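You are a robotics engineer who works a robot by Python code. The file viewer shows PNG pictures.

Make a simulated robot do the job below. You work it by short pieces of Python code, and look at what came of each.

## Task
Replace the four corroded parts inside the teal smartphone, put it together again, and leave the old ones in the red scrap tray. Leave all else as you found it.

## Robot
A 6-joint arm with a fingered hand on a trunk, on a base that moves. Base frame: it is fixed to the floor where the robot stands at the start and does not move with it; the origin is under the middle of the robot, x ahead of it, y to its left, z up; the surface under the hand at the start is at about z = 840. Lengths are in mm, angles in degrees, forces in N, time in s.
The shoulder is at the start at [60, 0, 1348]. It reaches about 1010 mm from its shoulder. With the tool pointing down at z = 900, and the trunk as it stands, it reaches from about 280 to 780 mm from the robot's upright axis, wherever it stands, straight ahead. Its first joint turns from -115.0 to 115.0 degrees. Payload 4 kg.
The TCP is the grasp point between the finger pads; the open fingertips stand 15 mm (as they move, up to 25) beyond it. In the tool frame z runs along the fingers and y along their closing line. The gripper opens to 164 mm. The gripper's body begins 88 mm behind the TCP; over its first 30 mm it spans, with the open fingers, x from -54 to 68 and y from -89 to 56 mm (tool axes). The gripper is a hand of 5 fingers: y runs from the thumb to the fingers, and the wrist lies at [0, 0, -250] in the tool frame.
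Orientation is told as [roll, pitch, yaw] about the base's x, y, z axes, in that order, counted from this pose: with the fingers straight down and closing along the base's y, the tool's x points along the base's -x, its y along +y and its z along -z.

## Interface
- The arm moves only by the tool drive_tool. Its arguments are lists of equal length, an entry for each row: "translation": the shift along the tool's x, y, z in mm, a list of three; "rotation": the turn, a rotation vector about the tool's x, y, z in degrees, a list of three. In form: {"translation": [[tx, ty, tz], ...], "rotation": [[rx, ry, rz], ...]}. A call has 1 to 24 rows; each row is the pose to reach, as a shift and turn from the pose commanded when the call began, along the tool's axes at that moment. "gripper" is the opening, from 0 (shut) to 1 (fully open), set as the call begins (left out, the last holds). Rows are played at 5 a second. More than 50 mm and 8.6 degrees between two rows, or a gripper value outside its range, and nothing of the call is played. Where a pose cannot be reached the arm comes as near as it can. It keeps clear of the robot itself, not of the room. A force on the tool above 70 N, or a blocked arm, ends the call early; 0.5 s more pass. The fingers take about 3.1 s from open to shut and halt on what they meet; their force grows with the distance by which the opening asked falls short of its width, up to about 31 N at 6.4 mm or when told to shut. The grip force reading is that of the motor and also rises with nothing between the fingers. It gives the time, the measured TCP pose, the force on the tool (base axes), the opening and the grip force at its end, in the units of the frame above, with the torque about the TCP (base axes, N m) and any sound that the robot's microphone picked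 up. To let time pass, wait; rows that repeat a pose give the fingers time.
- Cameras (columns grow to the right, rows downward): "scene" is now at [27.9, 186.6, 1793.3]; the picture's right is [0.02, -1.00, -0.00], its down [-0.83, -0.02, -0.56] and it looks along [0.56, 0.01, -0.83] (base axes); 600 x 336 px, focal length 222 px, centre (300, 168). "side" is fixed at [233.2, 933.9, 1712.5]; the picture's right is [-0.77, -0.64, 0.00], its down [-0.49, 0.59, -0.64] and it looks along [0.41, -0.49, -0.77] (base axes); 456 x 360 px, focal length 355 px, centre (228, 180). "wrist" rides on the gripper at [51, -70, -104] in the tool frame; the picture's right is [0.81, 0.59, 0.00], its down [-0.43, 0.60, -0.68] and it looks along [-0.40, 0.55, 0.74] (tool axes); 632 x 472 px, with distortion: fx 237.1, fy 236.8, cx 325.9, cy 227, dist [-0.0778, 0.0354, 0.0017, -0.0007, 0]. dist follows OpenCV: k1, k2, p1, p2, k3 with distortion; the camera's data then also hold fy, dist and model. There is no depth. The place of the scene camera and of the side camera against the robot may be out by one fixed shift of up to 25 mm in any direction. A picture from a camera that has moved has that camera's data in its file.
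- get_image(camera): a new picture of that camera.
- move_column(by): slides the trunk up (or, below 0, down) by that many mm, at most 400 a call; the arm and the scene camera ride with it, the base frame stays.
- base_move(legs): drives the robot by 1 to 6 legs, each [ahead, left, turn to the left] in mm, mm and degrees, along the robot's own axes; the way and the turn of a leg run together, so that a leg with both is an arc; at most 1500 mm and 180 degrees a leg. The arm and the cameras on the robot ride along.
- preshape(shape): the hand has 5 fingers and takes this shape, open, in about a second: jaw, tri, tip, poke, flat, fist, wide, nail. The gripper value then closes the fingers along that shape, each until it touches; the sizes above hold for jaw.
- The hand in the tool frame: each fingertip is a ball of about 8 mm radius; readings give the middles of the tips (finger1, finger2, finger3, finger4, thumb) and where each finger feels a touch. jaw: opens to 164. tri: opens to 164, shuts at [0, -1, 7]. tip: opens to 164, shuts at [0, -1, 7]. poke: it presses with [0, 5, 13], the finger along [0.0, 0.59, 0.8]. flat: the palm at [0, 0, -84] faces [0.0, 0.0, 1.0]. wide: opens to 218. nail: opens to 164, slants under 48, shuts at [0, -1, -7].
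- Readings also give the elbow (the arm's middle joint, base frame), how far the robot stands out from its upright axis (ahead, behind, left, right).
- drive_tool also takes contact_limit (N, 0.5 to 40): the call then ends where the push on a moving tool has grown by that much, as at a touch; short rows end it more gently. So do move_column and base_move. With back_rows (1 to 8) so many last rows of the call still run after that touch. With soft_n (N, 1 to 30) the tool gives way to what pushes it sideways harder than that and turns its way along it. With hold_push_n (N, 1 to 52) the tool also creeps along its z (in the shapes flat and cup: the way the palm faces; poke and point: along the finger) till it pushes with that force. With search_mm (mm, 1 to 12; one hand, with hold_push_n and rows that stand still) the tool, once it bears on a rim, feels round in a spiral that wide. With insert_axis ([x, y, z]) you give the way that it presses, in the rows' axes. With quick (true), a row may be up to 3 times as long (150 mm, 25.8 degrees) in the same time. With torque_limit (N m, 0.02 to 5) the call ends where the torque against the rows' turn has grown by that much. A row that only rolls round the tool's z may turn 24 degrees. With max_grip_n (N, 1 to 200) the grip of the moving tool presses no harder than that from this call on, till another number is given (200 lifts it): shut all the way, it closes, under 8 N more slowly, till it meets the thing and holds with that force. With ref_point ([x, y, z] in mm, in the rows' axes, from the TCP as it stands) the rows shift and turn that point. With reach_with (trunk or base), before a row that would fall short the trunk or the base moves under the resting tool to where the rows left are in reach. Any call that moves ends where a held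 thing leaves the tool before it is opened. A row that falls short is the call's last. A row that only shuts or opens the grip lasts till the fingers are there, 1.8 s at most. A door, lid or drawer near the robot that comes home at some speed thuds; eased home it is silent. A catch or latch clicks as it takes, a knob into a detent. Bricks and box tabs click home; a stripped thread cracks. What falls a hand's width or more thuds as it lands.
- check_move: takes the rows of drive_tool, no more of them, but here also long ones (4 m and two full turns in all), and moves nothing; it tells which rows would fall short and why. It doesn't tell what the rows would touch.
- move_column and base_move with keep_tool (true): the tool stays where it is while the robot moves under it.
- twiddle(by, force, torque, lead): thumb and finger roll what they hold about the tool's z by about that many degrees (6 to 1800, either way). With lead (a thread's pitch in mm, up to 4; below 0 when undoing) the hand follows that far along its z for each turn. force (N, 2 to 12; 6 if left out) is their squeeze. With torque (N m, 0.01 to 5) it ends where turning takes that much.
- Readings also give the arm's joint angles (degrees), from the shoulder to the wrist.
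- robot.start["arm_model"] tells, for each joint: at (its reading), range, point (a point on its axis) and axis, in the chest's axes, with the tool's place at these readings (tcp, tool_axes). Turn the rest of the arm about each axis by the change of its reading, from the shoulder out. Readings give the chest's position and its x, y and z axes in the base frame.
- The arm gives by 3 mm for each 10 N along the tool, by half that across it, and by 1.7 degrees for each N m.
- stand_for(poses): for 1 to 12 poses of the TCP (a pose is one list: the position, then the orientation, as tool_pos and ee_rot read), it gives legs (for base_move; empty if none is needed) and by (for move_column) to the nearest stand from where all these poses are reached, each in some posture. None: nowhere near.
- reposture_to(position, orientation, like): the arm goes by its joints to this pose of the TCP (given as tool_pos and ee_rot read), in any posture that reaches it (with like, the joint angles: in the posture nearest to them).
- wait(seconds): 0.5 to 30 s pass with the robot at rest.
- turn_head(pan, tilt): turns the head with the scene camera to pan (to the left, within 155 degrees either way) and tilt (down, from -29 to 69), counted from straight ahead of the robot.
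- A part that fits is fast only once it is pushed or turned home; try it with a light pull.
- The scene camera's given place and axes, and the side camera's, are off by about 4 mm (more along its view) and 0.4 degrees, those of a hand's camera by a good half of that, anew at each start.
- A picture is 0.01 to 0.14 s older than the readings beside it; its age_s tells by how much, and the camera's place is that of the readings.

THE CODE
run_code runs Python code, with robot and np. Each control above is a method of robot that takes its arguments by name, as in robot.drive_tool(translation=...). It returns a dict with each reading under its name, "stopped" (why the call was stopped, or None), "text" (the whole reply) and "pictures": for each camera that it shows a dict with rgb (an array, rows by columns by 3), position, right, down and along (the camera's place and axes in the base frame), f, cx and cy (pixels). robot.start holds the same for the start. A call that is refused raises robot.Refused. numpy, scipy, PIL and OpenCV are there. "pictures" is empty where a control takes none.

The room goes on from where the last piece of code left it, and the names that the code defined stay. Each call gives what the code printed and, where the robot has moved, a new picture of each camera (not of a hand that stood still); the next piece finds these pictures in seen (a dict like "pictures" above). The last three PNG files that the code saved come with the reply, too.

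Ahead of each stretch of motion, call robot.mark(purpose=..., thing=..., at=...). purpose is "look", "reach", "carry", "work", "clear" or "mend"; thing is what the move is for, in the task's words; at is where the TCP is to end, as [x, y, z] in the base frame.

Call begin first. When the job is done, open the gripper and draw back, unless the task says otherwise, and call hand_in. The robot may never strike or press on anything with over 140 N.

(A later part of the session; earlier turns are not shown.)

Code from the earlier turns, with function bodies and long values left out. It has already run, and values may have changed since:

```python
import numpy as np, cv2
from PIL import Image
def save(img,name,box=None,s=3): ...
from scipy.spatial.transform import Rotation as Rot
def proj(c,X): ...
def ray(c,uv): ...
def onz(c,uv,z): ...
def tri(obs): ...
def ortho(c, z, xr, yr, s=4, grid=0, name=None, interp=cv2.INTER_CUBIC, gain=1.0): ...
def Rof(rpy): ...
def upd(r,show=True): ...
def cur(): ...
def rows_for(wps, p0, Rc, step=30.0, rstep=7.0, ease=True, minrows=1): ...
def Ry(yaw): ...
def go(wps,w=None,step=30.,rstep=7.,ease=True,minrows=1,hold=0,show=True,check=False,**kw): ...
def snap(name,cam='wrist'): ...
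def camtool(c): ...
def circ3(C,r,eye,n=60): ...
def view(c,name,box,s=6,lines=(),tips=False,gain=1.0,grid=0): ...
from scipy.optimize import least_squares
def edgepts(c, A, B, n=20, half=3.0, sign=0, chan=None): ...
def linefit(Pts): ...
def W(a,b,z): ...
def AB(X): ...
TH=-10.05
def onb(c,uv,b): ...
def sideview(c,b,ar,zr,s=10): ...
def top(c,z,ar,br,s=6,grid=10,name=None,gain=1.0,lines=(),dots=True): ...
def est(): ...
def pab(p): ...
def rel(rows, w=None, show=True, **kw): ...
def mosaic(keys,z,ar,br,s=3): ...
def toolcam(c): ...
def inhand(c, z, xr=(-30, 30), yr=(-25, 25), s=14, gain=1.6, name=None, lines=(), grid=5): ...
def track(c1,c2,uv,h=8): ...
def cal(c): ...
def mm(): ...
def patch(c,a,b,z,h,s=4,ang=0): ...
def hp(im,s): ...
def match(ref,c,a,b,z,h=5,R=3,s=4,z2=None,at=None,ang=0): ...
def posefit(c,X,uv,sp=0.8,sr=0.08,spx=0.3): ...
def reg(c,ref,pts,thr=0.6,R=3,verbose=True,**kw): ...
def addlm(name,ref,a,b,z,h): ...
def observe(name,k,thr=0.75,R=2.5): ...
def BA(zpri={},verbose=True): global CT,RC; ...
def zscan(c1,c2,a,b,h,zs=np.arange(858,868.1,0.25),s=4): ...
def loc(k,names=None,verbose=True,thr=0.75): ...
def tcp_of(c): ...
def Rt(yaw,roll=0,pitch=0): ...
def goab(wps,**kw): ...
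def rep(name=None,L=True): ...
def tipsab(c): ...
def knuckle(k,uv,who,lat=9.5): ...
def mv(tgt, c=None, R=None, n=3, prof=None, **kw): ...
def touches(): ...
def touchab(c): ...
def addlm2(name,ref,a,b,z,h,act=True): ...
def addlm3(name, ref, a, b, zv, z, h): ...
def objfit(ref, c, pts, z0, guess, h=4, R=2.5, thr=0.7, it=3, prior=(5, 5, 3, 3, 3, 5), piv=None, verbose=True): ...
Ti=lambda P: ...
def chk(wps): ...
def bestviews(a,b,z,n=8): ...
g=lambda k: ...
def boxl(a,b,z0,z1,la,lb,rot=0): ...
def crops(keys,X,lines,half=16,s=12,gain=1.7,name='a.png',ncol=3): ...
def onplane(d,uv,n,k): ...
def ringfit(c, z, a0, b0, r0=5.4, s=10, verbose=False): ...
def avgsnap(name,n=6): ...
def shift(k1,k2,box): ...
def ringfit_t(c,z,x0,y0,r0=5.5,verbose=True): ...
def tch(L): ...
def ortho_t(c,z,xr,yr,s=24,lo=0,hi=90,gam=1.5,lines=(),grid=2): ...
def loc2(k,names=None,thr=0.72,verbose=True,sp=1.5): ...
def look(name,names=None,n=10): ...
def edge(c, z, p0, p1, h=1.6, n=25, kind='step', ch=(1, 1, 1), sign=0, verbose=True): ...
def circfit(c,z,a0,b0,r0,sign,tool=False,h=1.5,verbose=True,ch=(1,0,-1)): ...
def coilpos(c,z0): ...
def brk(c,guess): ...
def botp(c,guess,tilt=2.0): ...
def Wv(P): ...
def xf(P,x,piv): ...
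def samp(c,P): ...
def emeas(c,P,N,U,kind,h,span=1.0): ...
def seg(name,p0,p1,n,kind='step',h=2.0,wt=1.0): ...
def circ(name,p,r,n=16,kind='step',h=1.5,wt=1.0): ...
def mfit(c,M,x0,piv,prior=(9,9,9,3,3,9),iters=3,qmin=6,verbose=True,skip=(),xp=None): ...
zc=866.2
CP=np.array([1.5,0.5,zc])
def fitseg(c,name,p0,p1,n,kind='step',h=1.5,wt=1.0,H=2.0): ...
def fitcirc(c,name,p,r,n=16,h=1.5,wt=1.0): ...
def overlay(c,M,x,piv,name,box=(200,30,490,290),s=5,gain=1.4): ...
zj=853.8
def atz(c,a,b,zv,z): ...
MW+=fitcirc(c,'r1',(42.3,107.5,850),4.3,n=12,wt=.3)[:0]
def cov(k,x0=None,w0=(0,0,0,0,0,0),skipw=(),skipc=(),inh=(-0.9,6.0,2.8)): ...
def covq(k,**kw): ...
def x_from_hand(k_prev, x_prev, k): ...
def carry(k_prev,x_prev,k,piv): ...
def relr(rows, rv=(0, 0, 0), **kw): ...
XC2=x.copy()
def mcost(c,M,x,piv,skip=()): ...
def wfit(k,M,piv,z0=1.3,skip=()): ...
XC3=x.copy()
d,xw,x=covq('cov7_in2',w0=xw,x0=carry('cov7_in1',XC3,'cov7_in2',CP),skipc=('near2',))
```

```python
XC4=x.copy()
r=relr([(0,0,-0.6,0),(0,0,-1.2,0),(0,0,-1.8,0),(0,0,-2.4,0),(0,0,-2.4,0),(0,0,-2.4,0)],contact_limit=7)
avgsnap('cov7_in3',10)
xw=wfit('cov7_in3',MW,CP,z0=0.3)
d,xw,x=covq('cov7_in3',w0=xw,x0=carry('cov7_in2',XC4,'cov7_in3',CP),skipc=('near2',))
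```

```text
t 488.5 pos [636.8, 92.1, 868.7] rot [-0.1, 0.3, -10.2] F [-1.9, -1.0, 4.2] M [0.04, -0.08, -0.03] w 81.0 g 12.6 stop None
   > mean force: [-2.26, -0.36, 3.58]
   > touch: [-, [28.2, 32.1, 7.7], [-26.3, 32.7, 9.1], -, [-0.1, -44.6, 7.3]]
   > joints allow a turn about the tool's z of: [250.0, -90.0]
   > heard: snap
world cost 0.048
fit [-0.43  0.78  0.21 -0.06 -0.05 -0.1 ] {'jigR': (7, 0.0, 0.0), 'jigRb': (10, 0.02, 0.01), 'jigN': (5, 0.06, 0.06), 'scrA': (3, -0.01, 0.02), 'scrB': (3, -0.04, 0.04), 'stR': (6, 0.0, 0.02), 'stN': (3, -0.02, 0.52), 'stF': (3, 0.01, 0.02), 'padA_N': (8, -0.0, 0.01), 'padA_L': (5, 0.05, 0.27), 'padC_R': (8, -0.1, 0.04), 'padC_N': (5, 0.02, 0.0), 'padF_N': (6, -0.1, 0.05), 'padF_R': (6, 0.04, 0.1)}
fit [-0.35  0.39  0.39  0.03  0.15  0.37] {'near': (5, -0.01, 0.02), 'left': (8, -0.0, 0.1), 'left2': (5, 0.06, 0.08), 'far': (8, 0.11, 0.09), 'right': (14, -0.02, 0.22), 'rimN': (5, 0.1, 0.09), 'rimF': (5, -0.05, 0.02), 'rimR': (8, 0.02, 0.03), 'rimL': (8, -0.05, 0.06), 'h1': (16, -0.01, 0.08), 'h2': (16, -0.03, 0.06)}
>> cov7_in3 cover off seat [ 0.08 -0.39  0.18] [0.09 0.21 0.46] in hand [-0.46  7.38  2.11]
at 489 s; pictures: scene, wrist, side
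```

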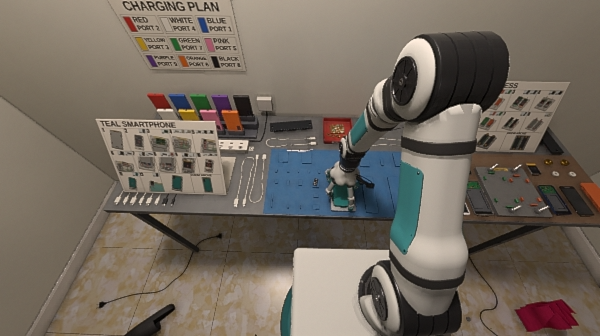

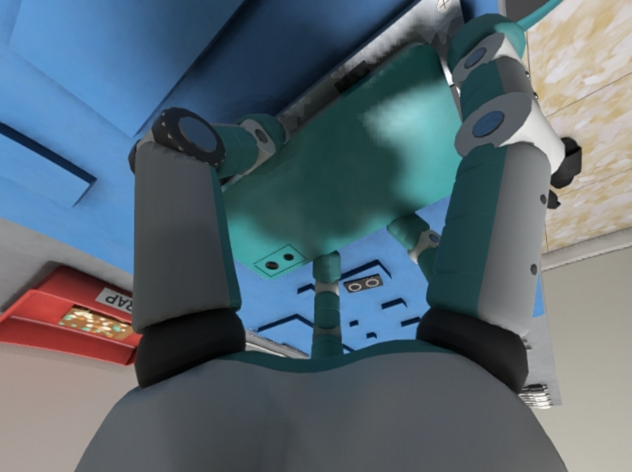

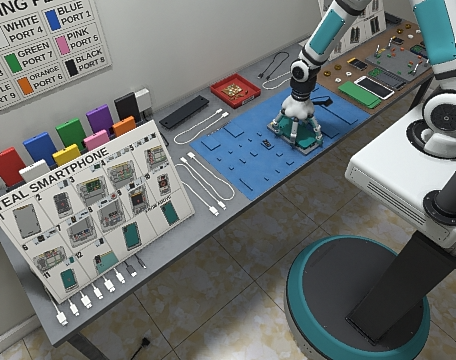

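```python
XC5=x.copy()
robot.mark(purpose='work',thing='back cover (light pull check)',at=W(0.6,6.5,870.5).tolist())
r=relr([(0,0,0.8,0),(0,0,1.6,0),(0,0,2.2,0),(0,0,2.2,0),(0,0,2.2,0),(0,0,2.2,0)],max_grip_n=6,w=66)
avgsnap('cov7_pull',10)
xw=wfit('cov7_pull',MW,CP,z0=0.3)
d,xw,x=covq('cov7_pull',w0=xw,x0=xw,skipc=('near2',))
```

```text
t 489.8 pos [636.8, 92.3, 869.0] rot [0.1, 0.5, -9.9] F [-2.3, -2.1, 1.1] M [0.09, -0.09, 0.0] w 81.4 g 6.0 stop None
   > mean force: [-2.4, -1.59, 1.05]
   > touch: [-, [27.9, 31.2, 6.1], [-28.6, 33.0, 9.7], -, [-0.1, -45.1, 6.8]]
   > joints allow a turn about the tool's z of: [250.0, -90.0]
world cost 0.051
fit [-0.44  0.84  0.1   0.06  0.1   0.16] {'jigR': (7, -0.0, 0.0), 'jigRb': (10, 0.02, 0.01), 'jigN': (5, 0.08, 0.06), 'scrA': (3, -0.01, 0.01), 'scrB': (3, -0.05, 0.06), 'stR': (6, -0.0, 0.02), 'stN': (3, -0.04, 0.59), 'stF': (3, -0.07, 0.05), 'padA_N': (8, 0.03, 0.01), 'padA_L': (5, 0.1, 0.3), 'padC_R': (8, -0.06, 0.03), 'padC_N': (5, -0.02, 0.01), 'padF_N': (6, -0.06, 0.13), 'padF_R': (6, 0.0, 0.05)}
fit [-0.39  0.16  0.41  0.41  0.45  0.82] {'near': (5, -0.01, 0.08), 'left': (8, 0.01, 0.04), 'left2': (5, -0.04, 0.07), 'far': (8, 0.09, 0.03), 'right': (14, 0.06, 0.22), 'rimN': (5, 0.12, 0.03), 'rimF': (5, -0.1, 0.05), 'rimR': (8, 0.02, 0.03), 'rimL': (8, -0.03, 0.05), 'h1': (16, -0.03, 0.12), 'h2': (16, 0.0, 0.06)}
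>> cov7_pull cover off seat [ 0.06 -0.68  0.31] [0.34 0.35 0.67] in hand [-0.46  7.81  2.39]
at 490 s; pictures: scene, wrist, side
```

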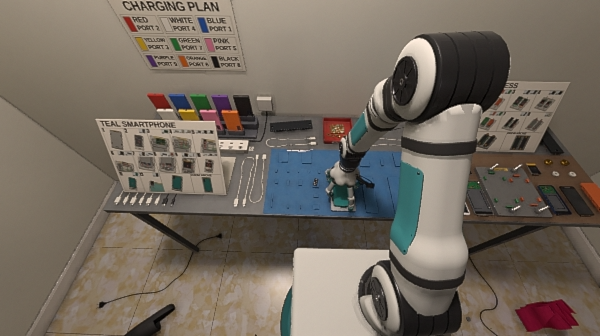

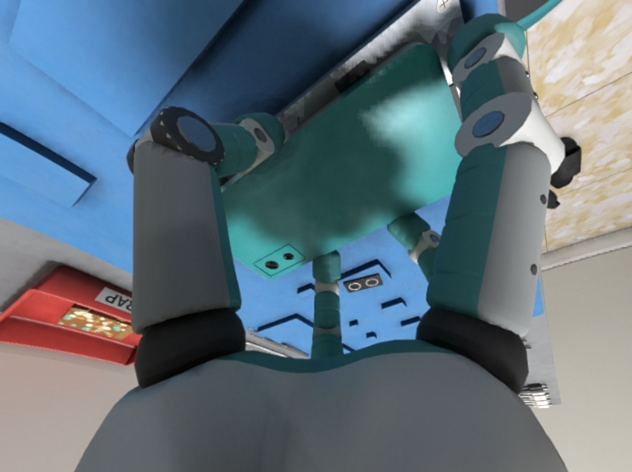

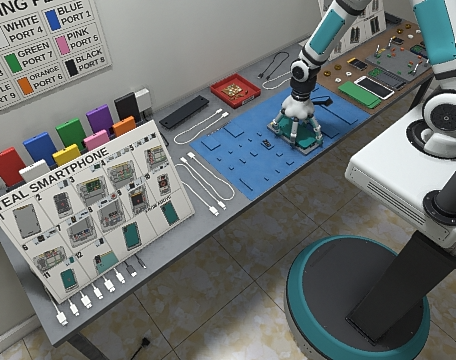

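```python
r=relr([(0,0,0.9,0),(0,0,1.8,0),(0,0,1.8,0),(0,0,1.8,0),(0,0,1.8,0)])
avgsnap('cov7_pull2',10)
xw=wfit('cov7_pull2',MW,CP,z0=0.3)
d,xw,x=covq('cov7_pull2',w0=xw,x0=xw,skipc=('near2','right'))
```

```text
t 490.9 pos [638.3, 91.2, 869.9] rot [0.1, 0.5, -9.9] F [-3.2, -0.3, -5.2] M [0.04, -0.07, 0.0] w 81.4 g 6.0 stop None
   > mean force: [-2.14, -0.54, -5.1]
   > touch: [-, [28.8, 31.3, 5.7], [-28.9, 31.4, 7.0], -, [0.1, -45.6, 7.7]]
   > joints allow a turn about the tool's z of: [250.0, -90.0]
world cost 0.047
fit [1.16 0.21 0.11 0.09 0.05 0.15] {'jigR': (7, -0.01, 0.0), 'jigRb': (10, 0.03, 0.01), 'jigN': (5, 0.06, 0.07), 'scrA': (3, 0.01, 0.01), 'scrB': (3, -0.07, 0.02), 'stR': (6, -0.01, 0.04), 'stN': (3, -0.06, 0.22), 'stF': (3, -0.04, 0.08), 'padA_N': (8, 0.03, 0.01), 'padA_L': (5, 0.08, 0.27), 'padC_R': (8, -0.03, 0.02), 'padC_N': (5, 0.02, 0.01), 'padF_N': (6, -0.08, 0.04), 'padF_R': (6, 0.04, 0.08)}
fit [1.17 0.06 0.02 0.23 0.1  0.39] {'near': (5, -0.0, 0.02), 'left': (8, 0.01, 0.08), 'left2': (5, 0.08, 0.12), 'far': (8, 0.26, 0.06), 'rimN': (5, 0.02, 0.01), 'rimF': (5, -0.05, 0.01), 'rimR': (8, 0.01, 0.04), 'rimL': (8, -0.02, 0.04), 'h1': (16, -0.12, 0.14), 'h2': (16, -0.06, 0.1)}
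>> cov7_pull2 cover off seat [ 0.01 -0.15 -0.08] [0.13 0.05 0.25] in hand [-0.35  7.09  3.68]
at 491 s; pictures: scene, wrist, side
```

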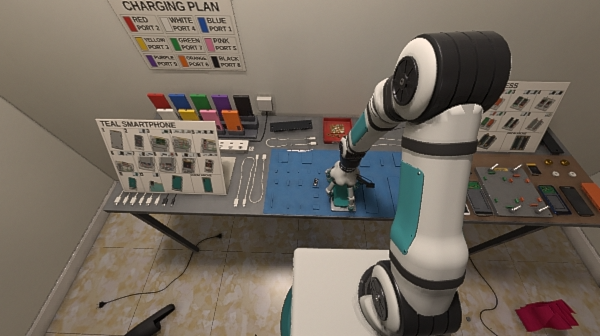

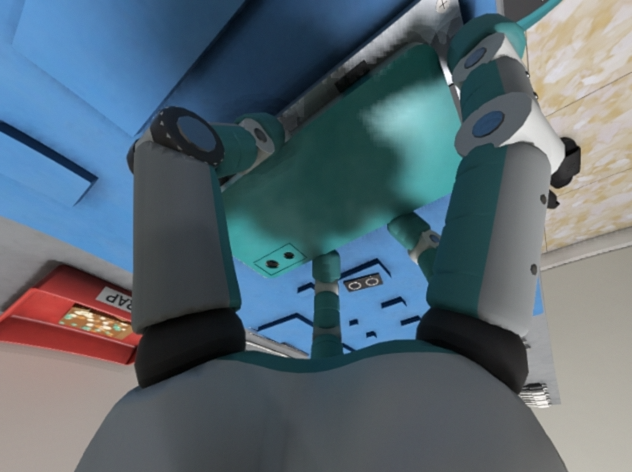

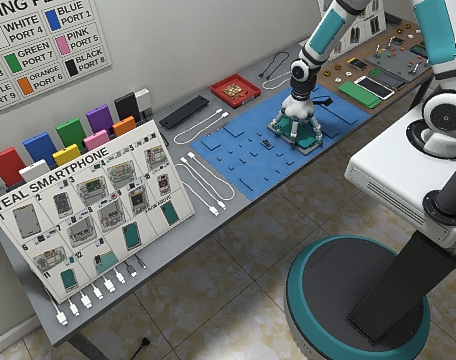

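```python
ks=['bump_above','bump_touch','bump_grip','bump_pull2','bump_up','bump_released']
im=np.vstack([np.hstack([view(cal(k),None,(230,110,430,310),3,gain=1.4) for k in ks[i:i+3]]) for i in (0,3)])
Image.fromarray(im).save('w.png')
ims=[top(cal('bump_above'),868.2,(30,90),(5,50),s=12,grid=5,gain=1.4),top(cal('bump_touch'),868.2,(30,90),(5,50),s=12,grid=5,gain=1.4),top(cal('bump_released'),850,(5,65),(85,130),s=12,grid=5,gain=1.4)]
Image.fromarray(np.hstack(ims)).save('t.png')
```

```text
at 491 s; pictures: w.png, t.png
```

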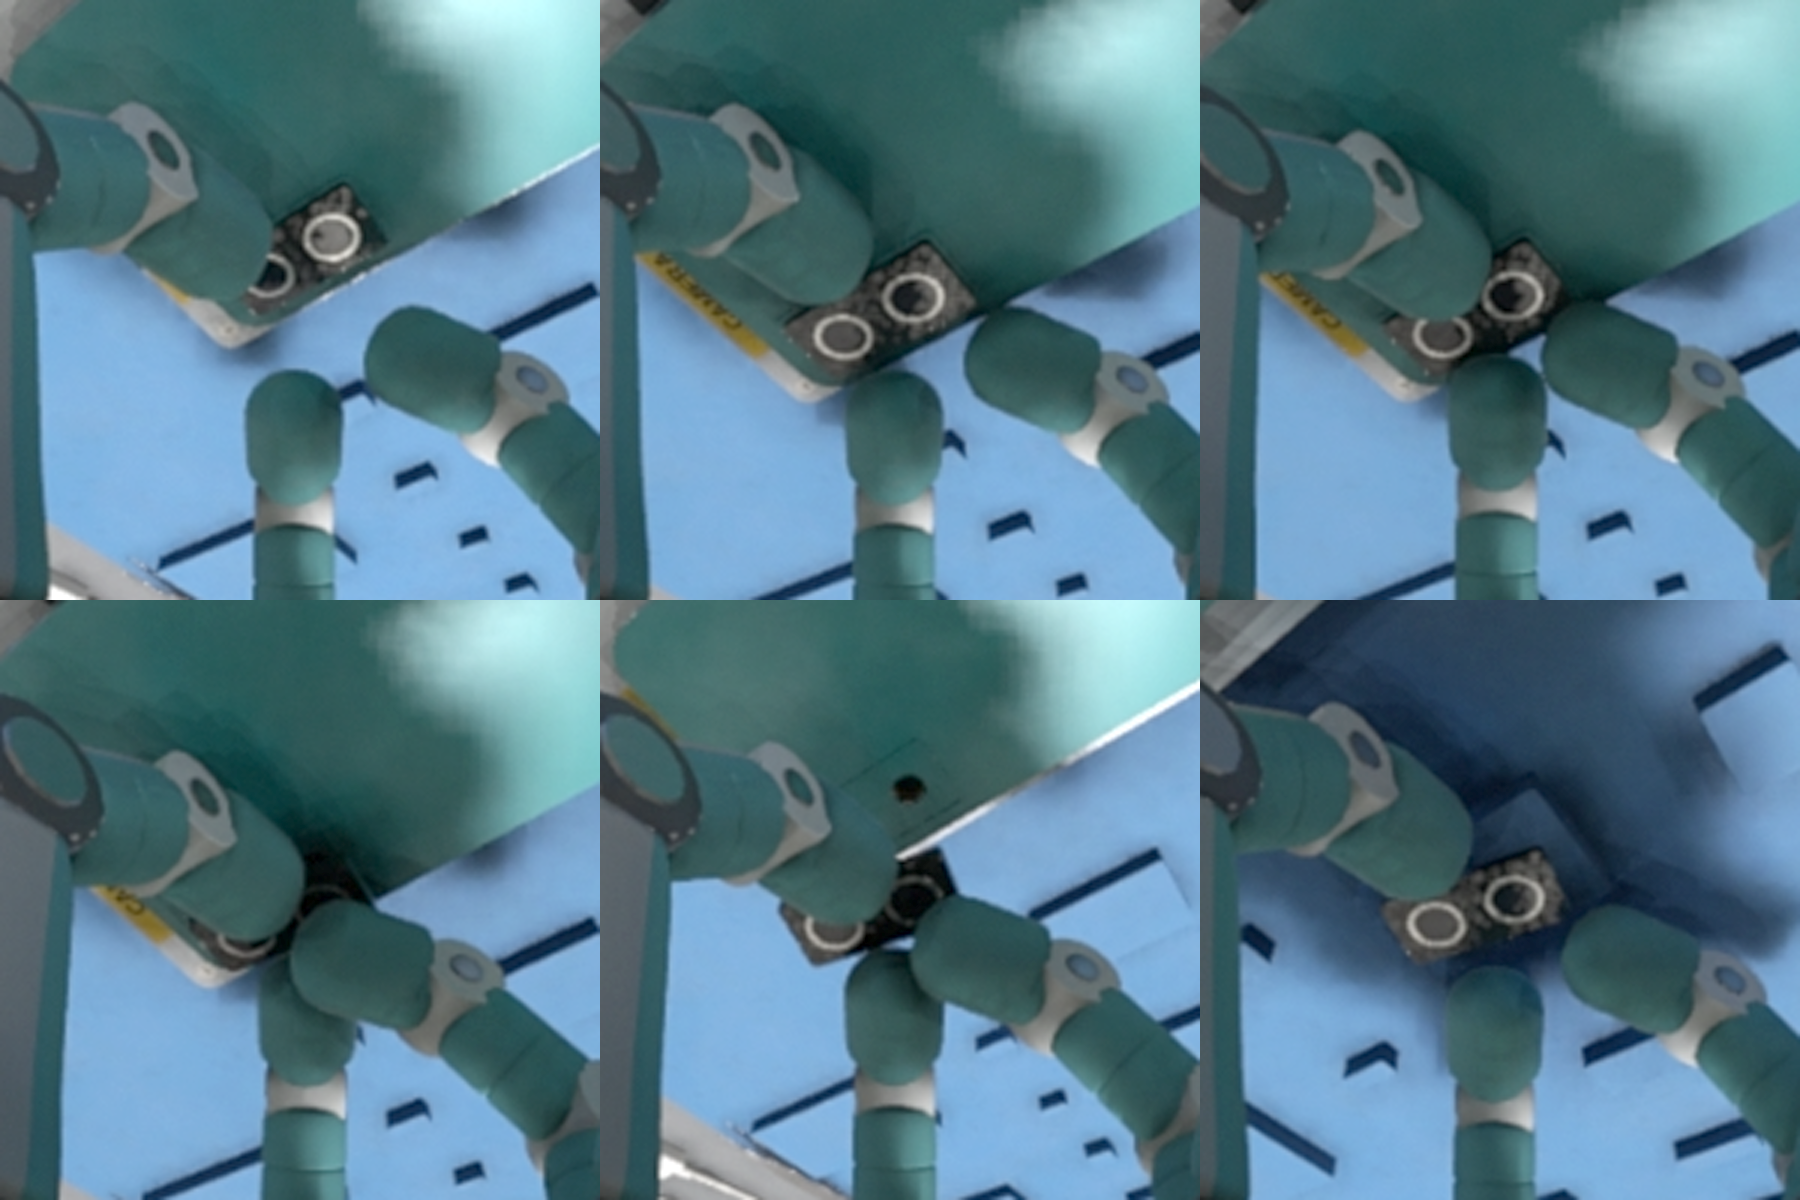

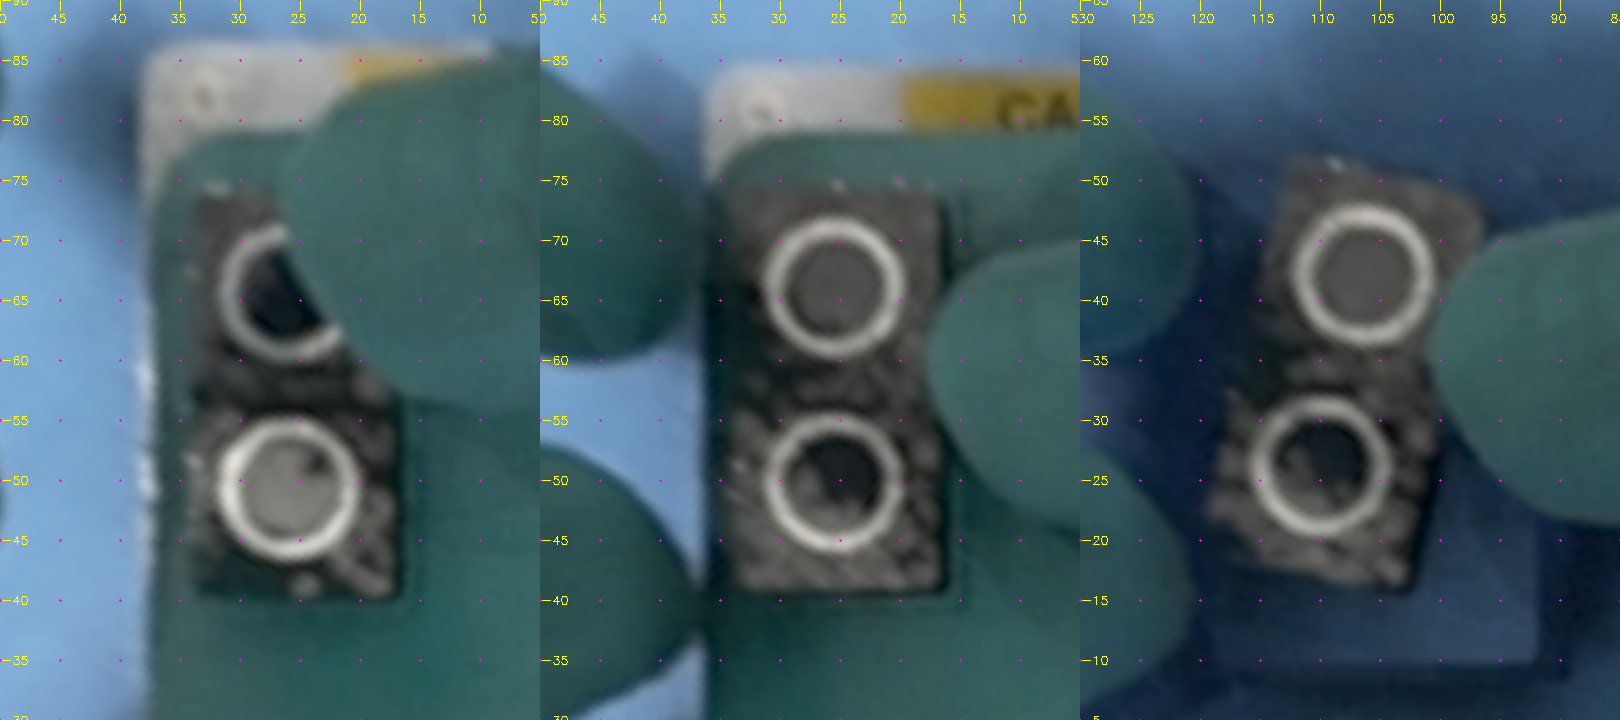

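```python
view(cal('bump_touch'),'w.png',(0,0,632,380),2.5,gain=1.4)
ims=[top(cal(k),866.2,(-100,110),(-60,60),s=5,grid=10,gain=1.5) for k in ['bump_above','bump_touch','bump_up']]
Image.fromarray(np.hstack(ims)).save('t.png')
top(cal('bump_touch'),849,(-100,220),(-140,240),s=3,grid=20,gain=1.3,name='t2.png');
```

```text
at 491 s; pictures: w.png, t.png, t2.png
```

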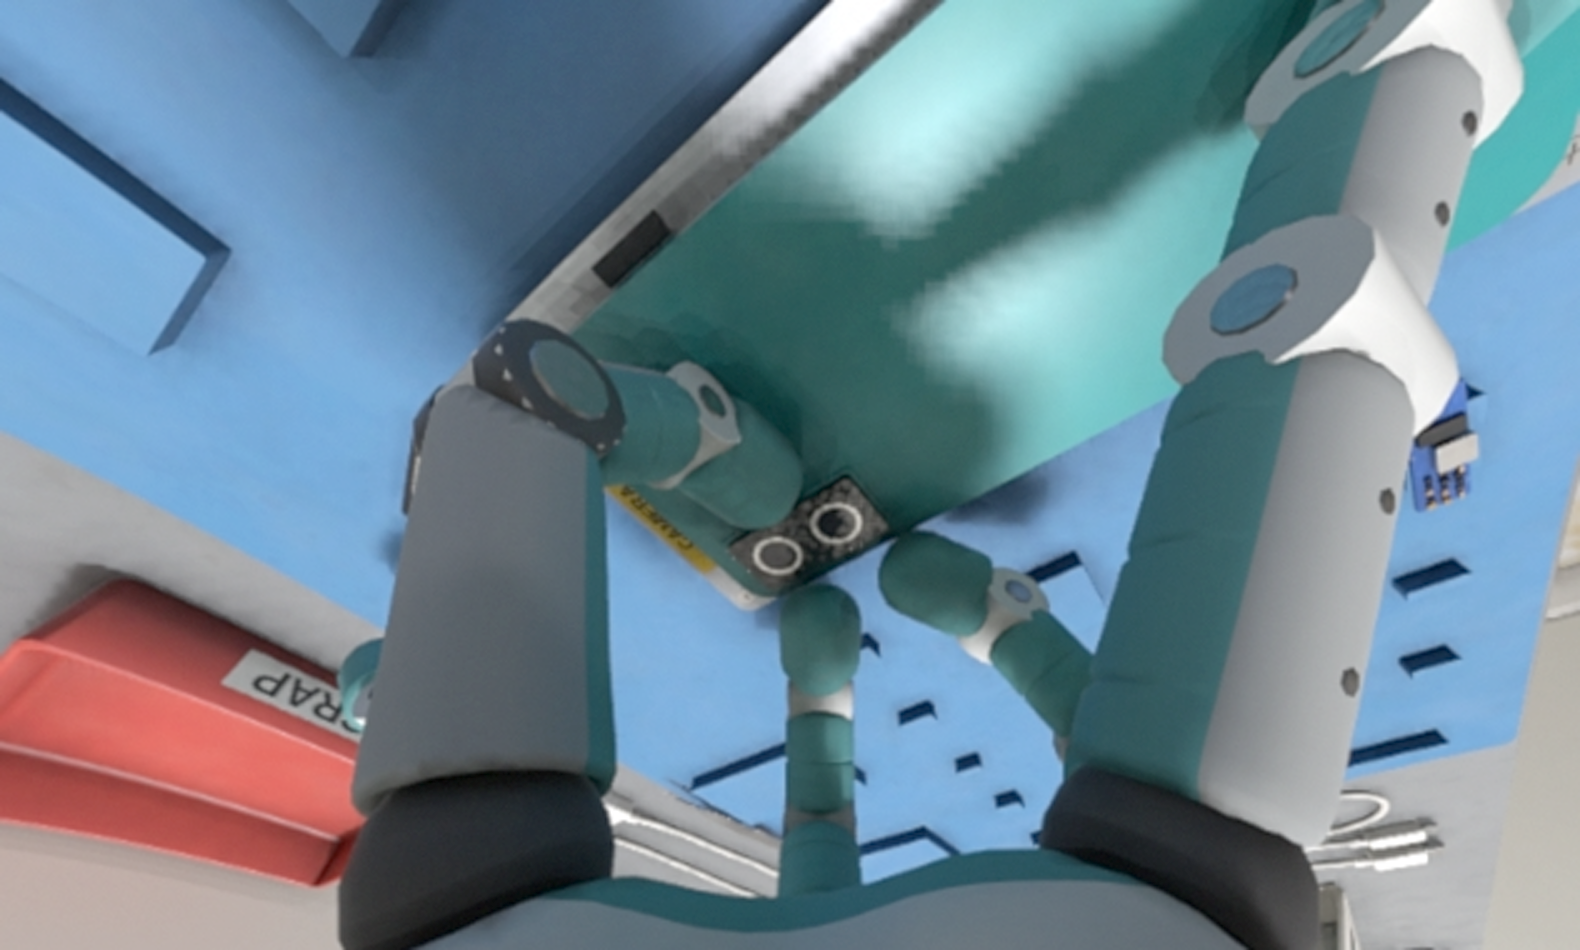

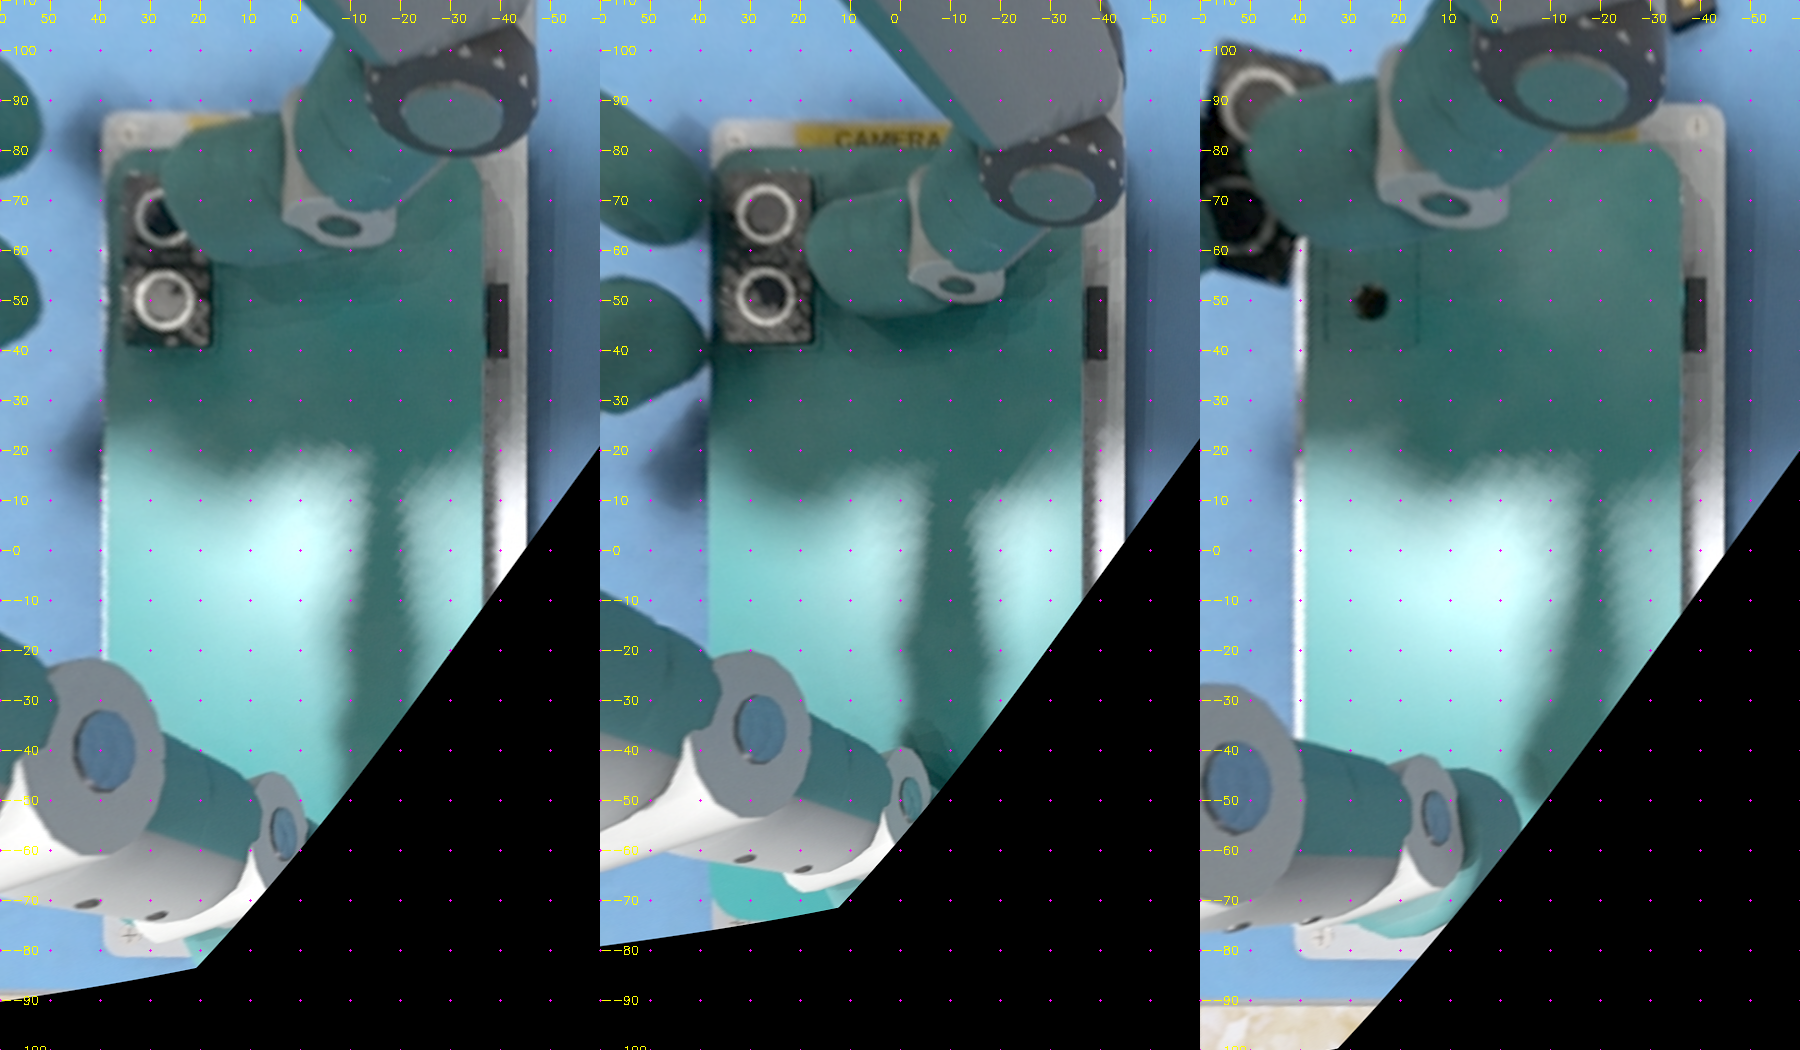

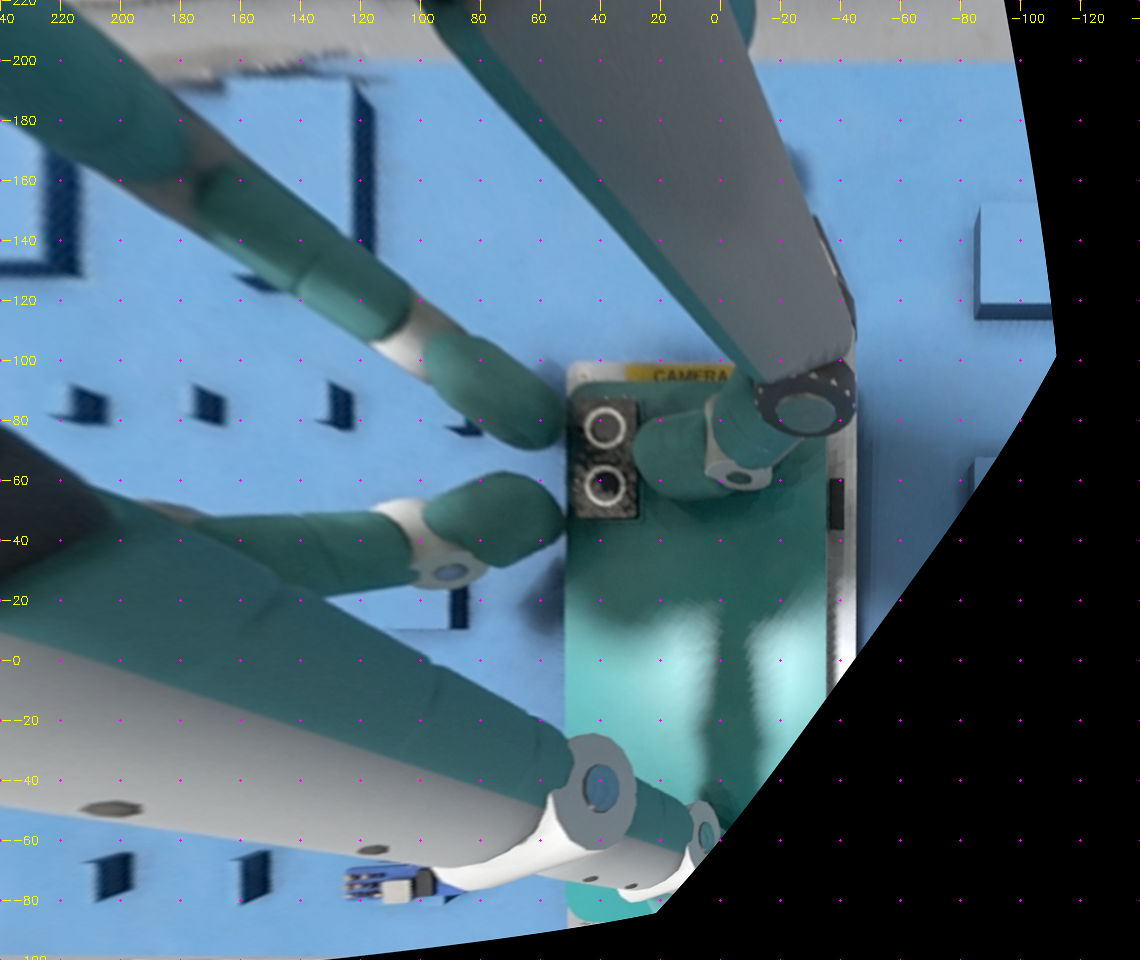

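```python
_em=emeas
def emeas(c,P,N,U,kind,h,span=1.0):
    if kind!='bright': return _em(c,P,N,U,kind,h,span)
    S=np.arange(-h-0.6,h+0.6+1e-6,0.05); T=np.linspace(-span,span,5)
    v=samp(c,P+S[None,:,None]*N+T[:,None,None]*U).mean(0).sum(1); gq=v-v.min(); gg=gq.copy(); gg[np.abs(S)>h]=-1e9; i=gg.argmax()
    lo=i;hi=i
    while lo>0 and gq[lo-1]>0.65*gq[i]: lo-=1
    while hi<len(S)-1 and gq[hi+1]>0.65*gq[i]: hi+=1
    w=np.clip(gq[lo:hi+1]-0.65*gq[i],1e-9,None)
    return (w*S[lo:hi+1]).sum()/w.sum(),(gq[i]/1.7 if (lo>0 and hi<len(S)-1) else 0)
def fitring(c,name,p,r,n=24):
    for it in range(2):
        M=circ(name,p,r,n,kind='bright',h=1.5); Q=np.array([m['P']+m['N']*emeas(c,m['P'],m['N'],m['U'],'bright',1.5,0.4)[0] for m in M])
        o=least_squares(lambda x:np.hypot(Q[:,0]-x[0],Q[:,1]-x[1])-x[2],[p[0],p[1],r],loss='cauchy',f_scale=0.1); p=(o.x[0],o.x[1],p[2]); r=o.x[2]
    print(name,o.x.round(2),o.fun.std().round(2)); return circ(name,p,r,n,kind='bright',h=1.8)
c=cal('bump_touch'); zb=868.2
MB=fitring(c,'ringN',(49.8,25.5,zb),5.1)+fitring(c,'ringF',(66,25.5,zb),5.1)
MB+=fitseg(c,'bN',(41,18.5,zb),(41,31,zb),5,h=0.8,H=0.8,wt=0.5)
BP=np.array([57.9,25.5,zb])
MW2=fitseg(c,'cR',(0,-36.3,zc),(34,-36.3,zc),10,h=1,H=1.5)+fitseg(c,'cL',(-5,38.2,zc),(30,38.2,zc),10,h=1.2,H=2)+fitseg(c,'cF',(80.5,3,zc),(80.5,18,zc),6,h=1.2,H=1.5)
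MW2+=fitseg(c,'jR',atz(c,5,-45,zc,zj),atz(c,60,-45,zc,zj),10,h=1,H=1.5)+fitseg(c,'jF',atz(c,85.8,0,zc,zj),atz(c,85.8,30,zc,zj),8,h=1.2,H=2,wt=.6)
MW2+=fitseg(c,'sR',atz(c,40,-41.3,zc,857),atz(c,51,-41.3,zc,857),5,h=1,H=1.5)+fitseg(c,'sF',atz(c,52.8,-40.5,zc,857),atz(c,52.8,-38,zc,857),3,h=1.2,H=2)+fitseg(c,'sN',atz(c,38.3,-40.5,zc,855),atz(c,38.3,-38,zc,855),3,h=1.2,H=2)
MW2+=fitseg(c,'padA_N',(119,-107,849),(119,-90,849),6,h=2,H=2.5,wt=.6)+fitseg(c,'padA_L',(123,-86.8,849),(148,-86.8,849),6,h=1.0,H=1.2,wt=.4)
MW2+=fitseg(c,'padC_R',(12,90.3,849),(22,90.3,849),4,h=2.5,H=2.5,wt=.4)+fitseg(c,'padF_R',(150,122.5,849),(185,122.5,849),6,h=3,H=3,wt=.3)+fitseg(c,'padN_R',(-76,159,849),(-68,159,849),4,h=3,H=3,wt=.3)
def bump(k,x0,skipw=(),skipb=(),z0=0.5,prior=(9,9,3,3,3,9),xw=None):
    c=cal(k); tp=tcp_of(c)[0]
    if xw is None: xw=wfit(k,MW2,BP,z0=z0,skip=skipw)
    xw=mfit(c,MW2,xw,BP,prior=(2,2,2,.1,.1,.2),iters=2,skip=skipw,xp=np.zeros(6))
    x=mfit(c,MB,x0,BP,prior=prior,iters=4,skip=skipb,qmin=15)
    Rw=Rot.from_euler('xyz',xw[3:],degrees=True); d=Rw.inv().apply(x[:3]-xw[:3]); e=(Rw.inv()*Rot.from_euler('xyz',x[3:],degrees=True)).as_euler('xyz',degrees=True)
    print('>>',k,'off seat',d.round(2),e.round(2),'in hand',(tp-BP-x[:3]).round(2)); return np.r_[d,e],xw,x
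for k in ['bump_touch','bump_grip','bump_pull','bump_above']: bump(k,np.zeros(6))
x=mfit(cal('bump_released'),MB,(-23.5,82.5,-18.2,0,0,-12),BP,prior=(9,9,3,3,3,9),iters=4,qmin=15)
overlay(c,MW2+MB,np.zeros(6),BP,'t.png',box=(0,0,632,380),s=2.5);
```

```text
ringN [49.78 25.47  5.01] 0.05
ringF [66.01 25.44  4.97] 0.03
bN [ 41.04  18.5  868.2 ] [ 40.94  31.   868.2 ] sd 0.05 q 53
cR [  0.  -36.4 866.2] [ 34.   -36.37 866.2 ] sd 0.12 q 98
cL [ -5.   38.3 866.2] [ 30.    38.33 866.2 ] sd 0.08 q 71
cF [ 80.78   3.   866.2 ] [ 80.68  18.   866.2 ] sd 0.02 q 53
jR [  4.89 -45.18 853.8 ] [ 66.46 -45.4  853.8 ] sd 0.02 q 140
jF [ 94.72   5.06 853.8 ] [ 95.63  38.65 853.8 ] sd 0.11 q 96
sR [ 43.02 -41.49 857.  ] [ 55.   -41.54 857.  ] sd 0.01 q 119
sF [ 56.98 -40.34 857.  ] [ 56.88 -37.62 857.  ] sd 0.00 q 92
sN [ 41.38 -40.3  855.  ] [ 41.47 -37.53 855.  ] sd 0.01 q 61
padA_N [ 118.85 -107.    849.  ] [118.88 -90.   849.  ] sd 0.01 q 200
padA_L [123.   -86.81 849.  ] [148.   -86.91 849.  ] sd 0.01 q 143
padC_R [ 12.    90.22 849.  ] [ 22.    90.15 849.  ] sd 0.03 q 226
padF_R [150.  122.6 849. ] [185.   122.64 849.  ] sd 0.08 q 229
padN_R [-76.   159.69 849.  ] [-68.   159.78 849.  ] sd 0.01 q 224
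world cost 0.030
fit [ 0. -0. -0.  0.  0.  0.] {'cR': (10, 0.01, 0.02), 'cL': (10, -0.0, 0.03), 'cF': (6, 0.0, 0.02), 'jR': (10, 0.01, 0.01), 'jF': (8, 0.03, 0.02), 'sR': (5, 0.01, 0.0), 'sF': (3, -0.0, 0.0), 'sN': (3, -0.0, 0.0), 'padA_N': (6, -0.01, 0.01), 'padA_L': (6, -0.0, 0.01), 'padC_R': (4, -0.0, 0.02), 'padF_R': (6, -0.0, 0.08), 'padN_R': (4, -0.0, 0.01)}
fit [ 0.14  0.19 -0.29  0.27 -0.31 -0.2 ] {'ringN': (24, 0.0, 0.04), 'ringF': (24, -0.0, 0.02), 'bN': (5, 0.02, 0.02)}
>> bump_touch off seat [ 0.14  0.19 -0.28] [ 0.26 -0.31 -0.2 ] in hand [-3.13  1.54 -2.11]
world cost 0.043
fit [ 0.04  0.05 -0.03  0.11  0.08  0.07] {'cR': (10, -0.02, 0.06), 'cL': (10, 0.02, 0.04), 'cF': (6, -0.07, 0.02), 'jR': (10, 0.01, 0.01), 'jF': (8, 0.1, 0.04), 'sR': (5, -0.0, 0.02), 'sF': (3, 0.01, 0.03), 'sN': (3, 0.01, 0.02), 'padA_N': (6, 0.02, 0.01), 'padA_L': (6, 0.05, 0.0), 'padC_R': (4, 0.02, 0.0), 'padF_R': (6, -0.03, 0.07), 'padN_R': (4, -0.05, 0.06)}
fit [ 0.27  0.36 -0.5   0.14 -0.84 -0.24] {'ringN': (24, -0.02, 0.04), 'ringF': (20, 0.03, 0.03), 'bN': (5, -0.01, 0.05)}
>> bump_grip off seat [ 0.23  0.31 -0.46] [ 0.03 -0.92 -0.31] in hand [-3.39  1.55 -1.4 ]
world cost 0.050
fit [ 1.01 -0.06  1.48  0.13 -0.    0.06] {'cR': (10, -0.03, 0.04), 'cL': (10, 0.01, 0.04), 'cF': (6, -0.09, 0.01), 'jR': (10, 0.02, 0.01), 'jF': (8, 0.15, 0.08), 'sR': (5, 0.03, 0.02), 'sF': (3, 0.0, 0.01), 'sN': (3, 0.03, 0.0), 'padA_N': (6, 0.04, 0.01), 'padA_L': (6, 0.03, 0.0), 'padC_R': (4, -0.03, 0.02), 'padF_R': (6, 0.07, 0.06), 'padN_R': (4, -0.1, 0.04)}
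fit [ 1.15  0.12  1.14  0.06 -0.94 -0.08] {'ringN': (22, -0.01, 0.04), 'ringF': (20, 0.03, 0.04), 'bN': (5, -0.02, 0.06)}
>> bump_pull off seat [ 0.14  0.18 -0.34] [-0.08 -0.94 -0.14] in hand [-3.35  1.75 -0.84]
world cost 0.123
fit [-0.85 -0.12  1.4  -0.03  0.17  0.02] {'cR': (10, -0.04, 0.03), 'cL': (10, 0.37, 0.04), 'cF': (1, 0.21, 0.0), 'jR': (10, 0.0, 0.01), 'jF': (8, -0.11, 0.31), 'sR': (5, -0.01, 0.01), 'sF': (3, -0.01, 0.03), 'sN': (3, -0.06, 0.02), 'padA_N': (6, 0.05, 0.01), 'padA_L': (6, 0.09, 0.02), 'padC_R': (4, -0.38, 0.04), 'padF_R': (6, 0.02, 0.05), 'padN_R': (4, -0.34, 0.03)}
fit [-0.48  0.49 -0.02 -0.26 -0.87  0.01] {'ringN': (24, -0.02, 0.02), 'ringF': (17, -0.02, 0.03), 'bN': (5, 0.25, 0.25)}
>> bump_above off seat [ 0.38  0.61 -1.42] [-0.23 -1.04 -0.01] in hand [ 0.29 -0.8  17.52]
fit [-23.99  82.41 -17.87   0.23  -0.43 -12.93] {'ringN': (24, -0.02, 0.03), 'ringF': (24, 0.0, 0.04), 'bN': (4, 0.05, 0.14)}
at 491 s; pictures: t.png
```

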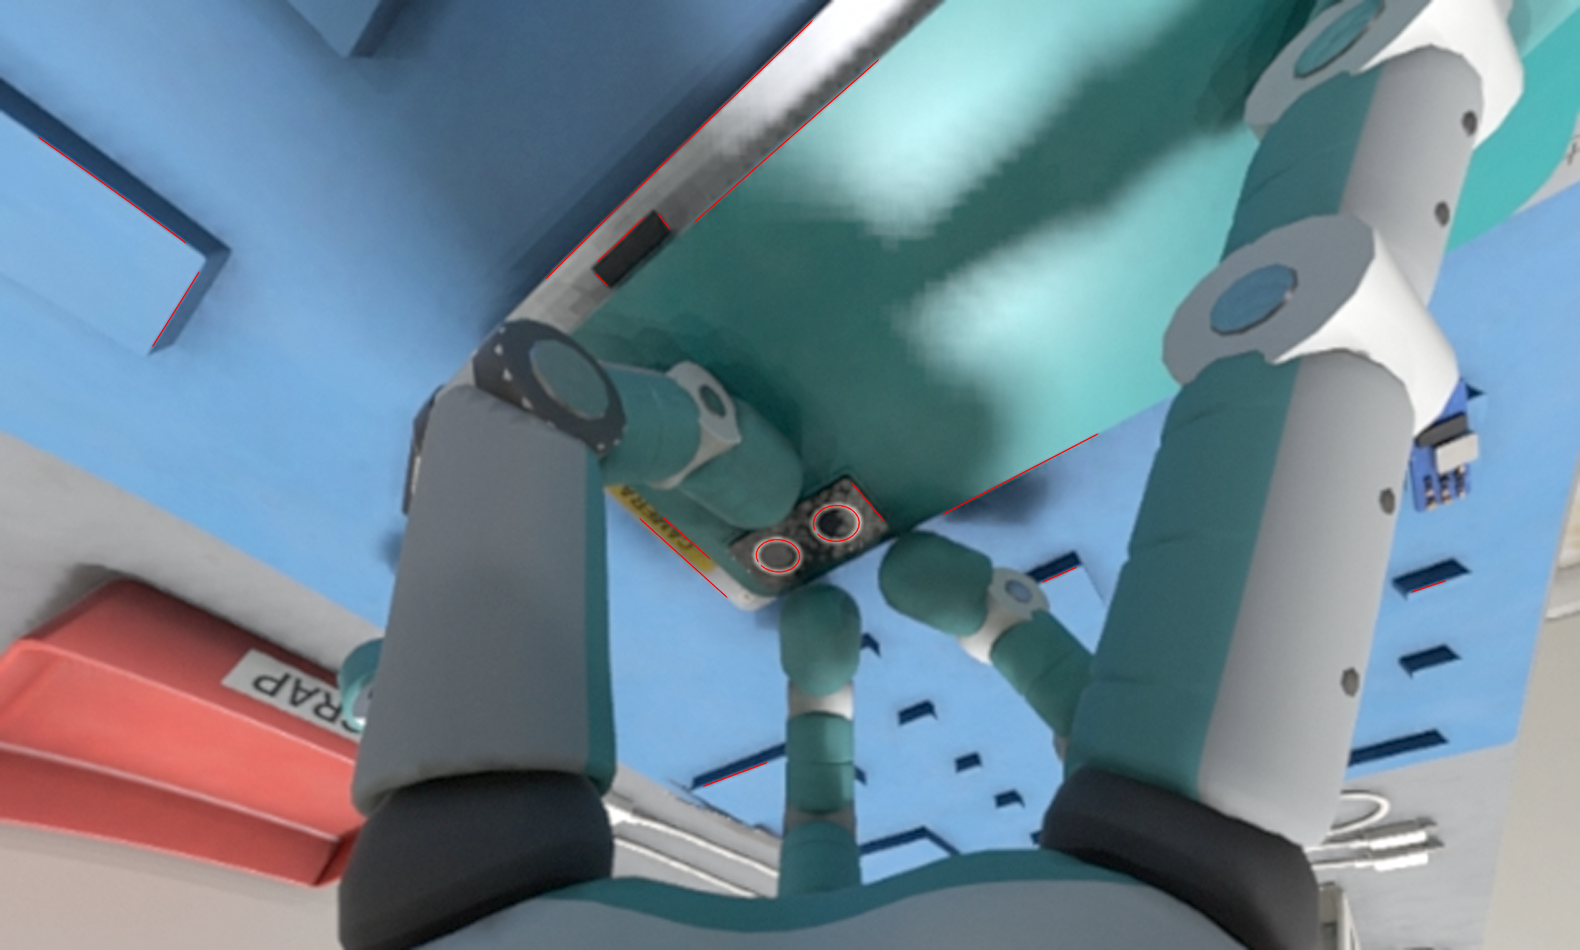

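```python
robot.mark(purpose='clear',thing='back cover',at=W(1,6.5,891).tolist())
r=rel([(0,0,0),(0,0,0),(0,0,2),(0,0,8),(0,0,15),(1,2,21)],w=93,max_grip_n=200)
robot.mark(purpose='reach',thing='camera cover',at=W(34.3,109.8,858).tolist())
wps=[(14,45,896,-4),(30,98,886,-11),(34.3,109.8,870,-12.9),(34.3,109.8,858,-12.9)]
r=goab(wps,w=28,step=16,hold=3)
c=avgsnap('bmp7_above',10); c=cal('bmp7_above')
x=mfit(c,MB,(-24,82.4,-17.9,0,0,-12.9),BP,prior=(9,9,1.5,1,1,9),iters=4,qmin=15)
print(tcp_of(c), BP+x[:3])
a=top(c,850.3,(0,75),(80,135),s=12,grid=5,gain=1.8); b=overlay(c,MB,x,BP,None,box=(250,130,430,310),s=5)
Image.fromarray(np.hstack([a,b])).save('t.png')
```

```text
t 494.2 pos [639.3, 94.3, 894.3] rot [0.0, 0.5, -9.9] F [0.8, 0.2, -0.3] M [-0.01, 0.02, 0.01] w 92.8 g 0.1 stop None
   > joints allow a turn about the tool's z of: [250.0, -90.0]
t 496.9 pos [686.2, 184.6, 856.0] rot [0.1, -0.1, -23.2] F [-0.5, 0.2, -0.2] M [0.02, -0.05, 0.01] w 27.2 g 0.2 stop None
   > mean force: [-0.01, 0.19, -0.19]
   > joints allow a turn about the tool's z of: [230.0, -110.0]
fit [-24.32  81.86 -17.63  -0.07  -0.4  -12.87] {'ringN': (24, -0.02, 0.02), 'ringF': (24, 0.02, 0.04), 'bN': (5, -0.0, 0.04)}
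(array([ 33.19, 107.98, 856.  ]), array([  0.1 ,  -0.1 , -13.15])) [ 33.585 107.364 850.572]
at 497 s; pictures: scene, wrist, side, t.png
```

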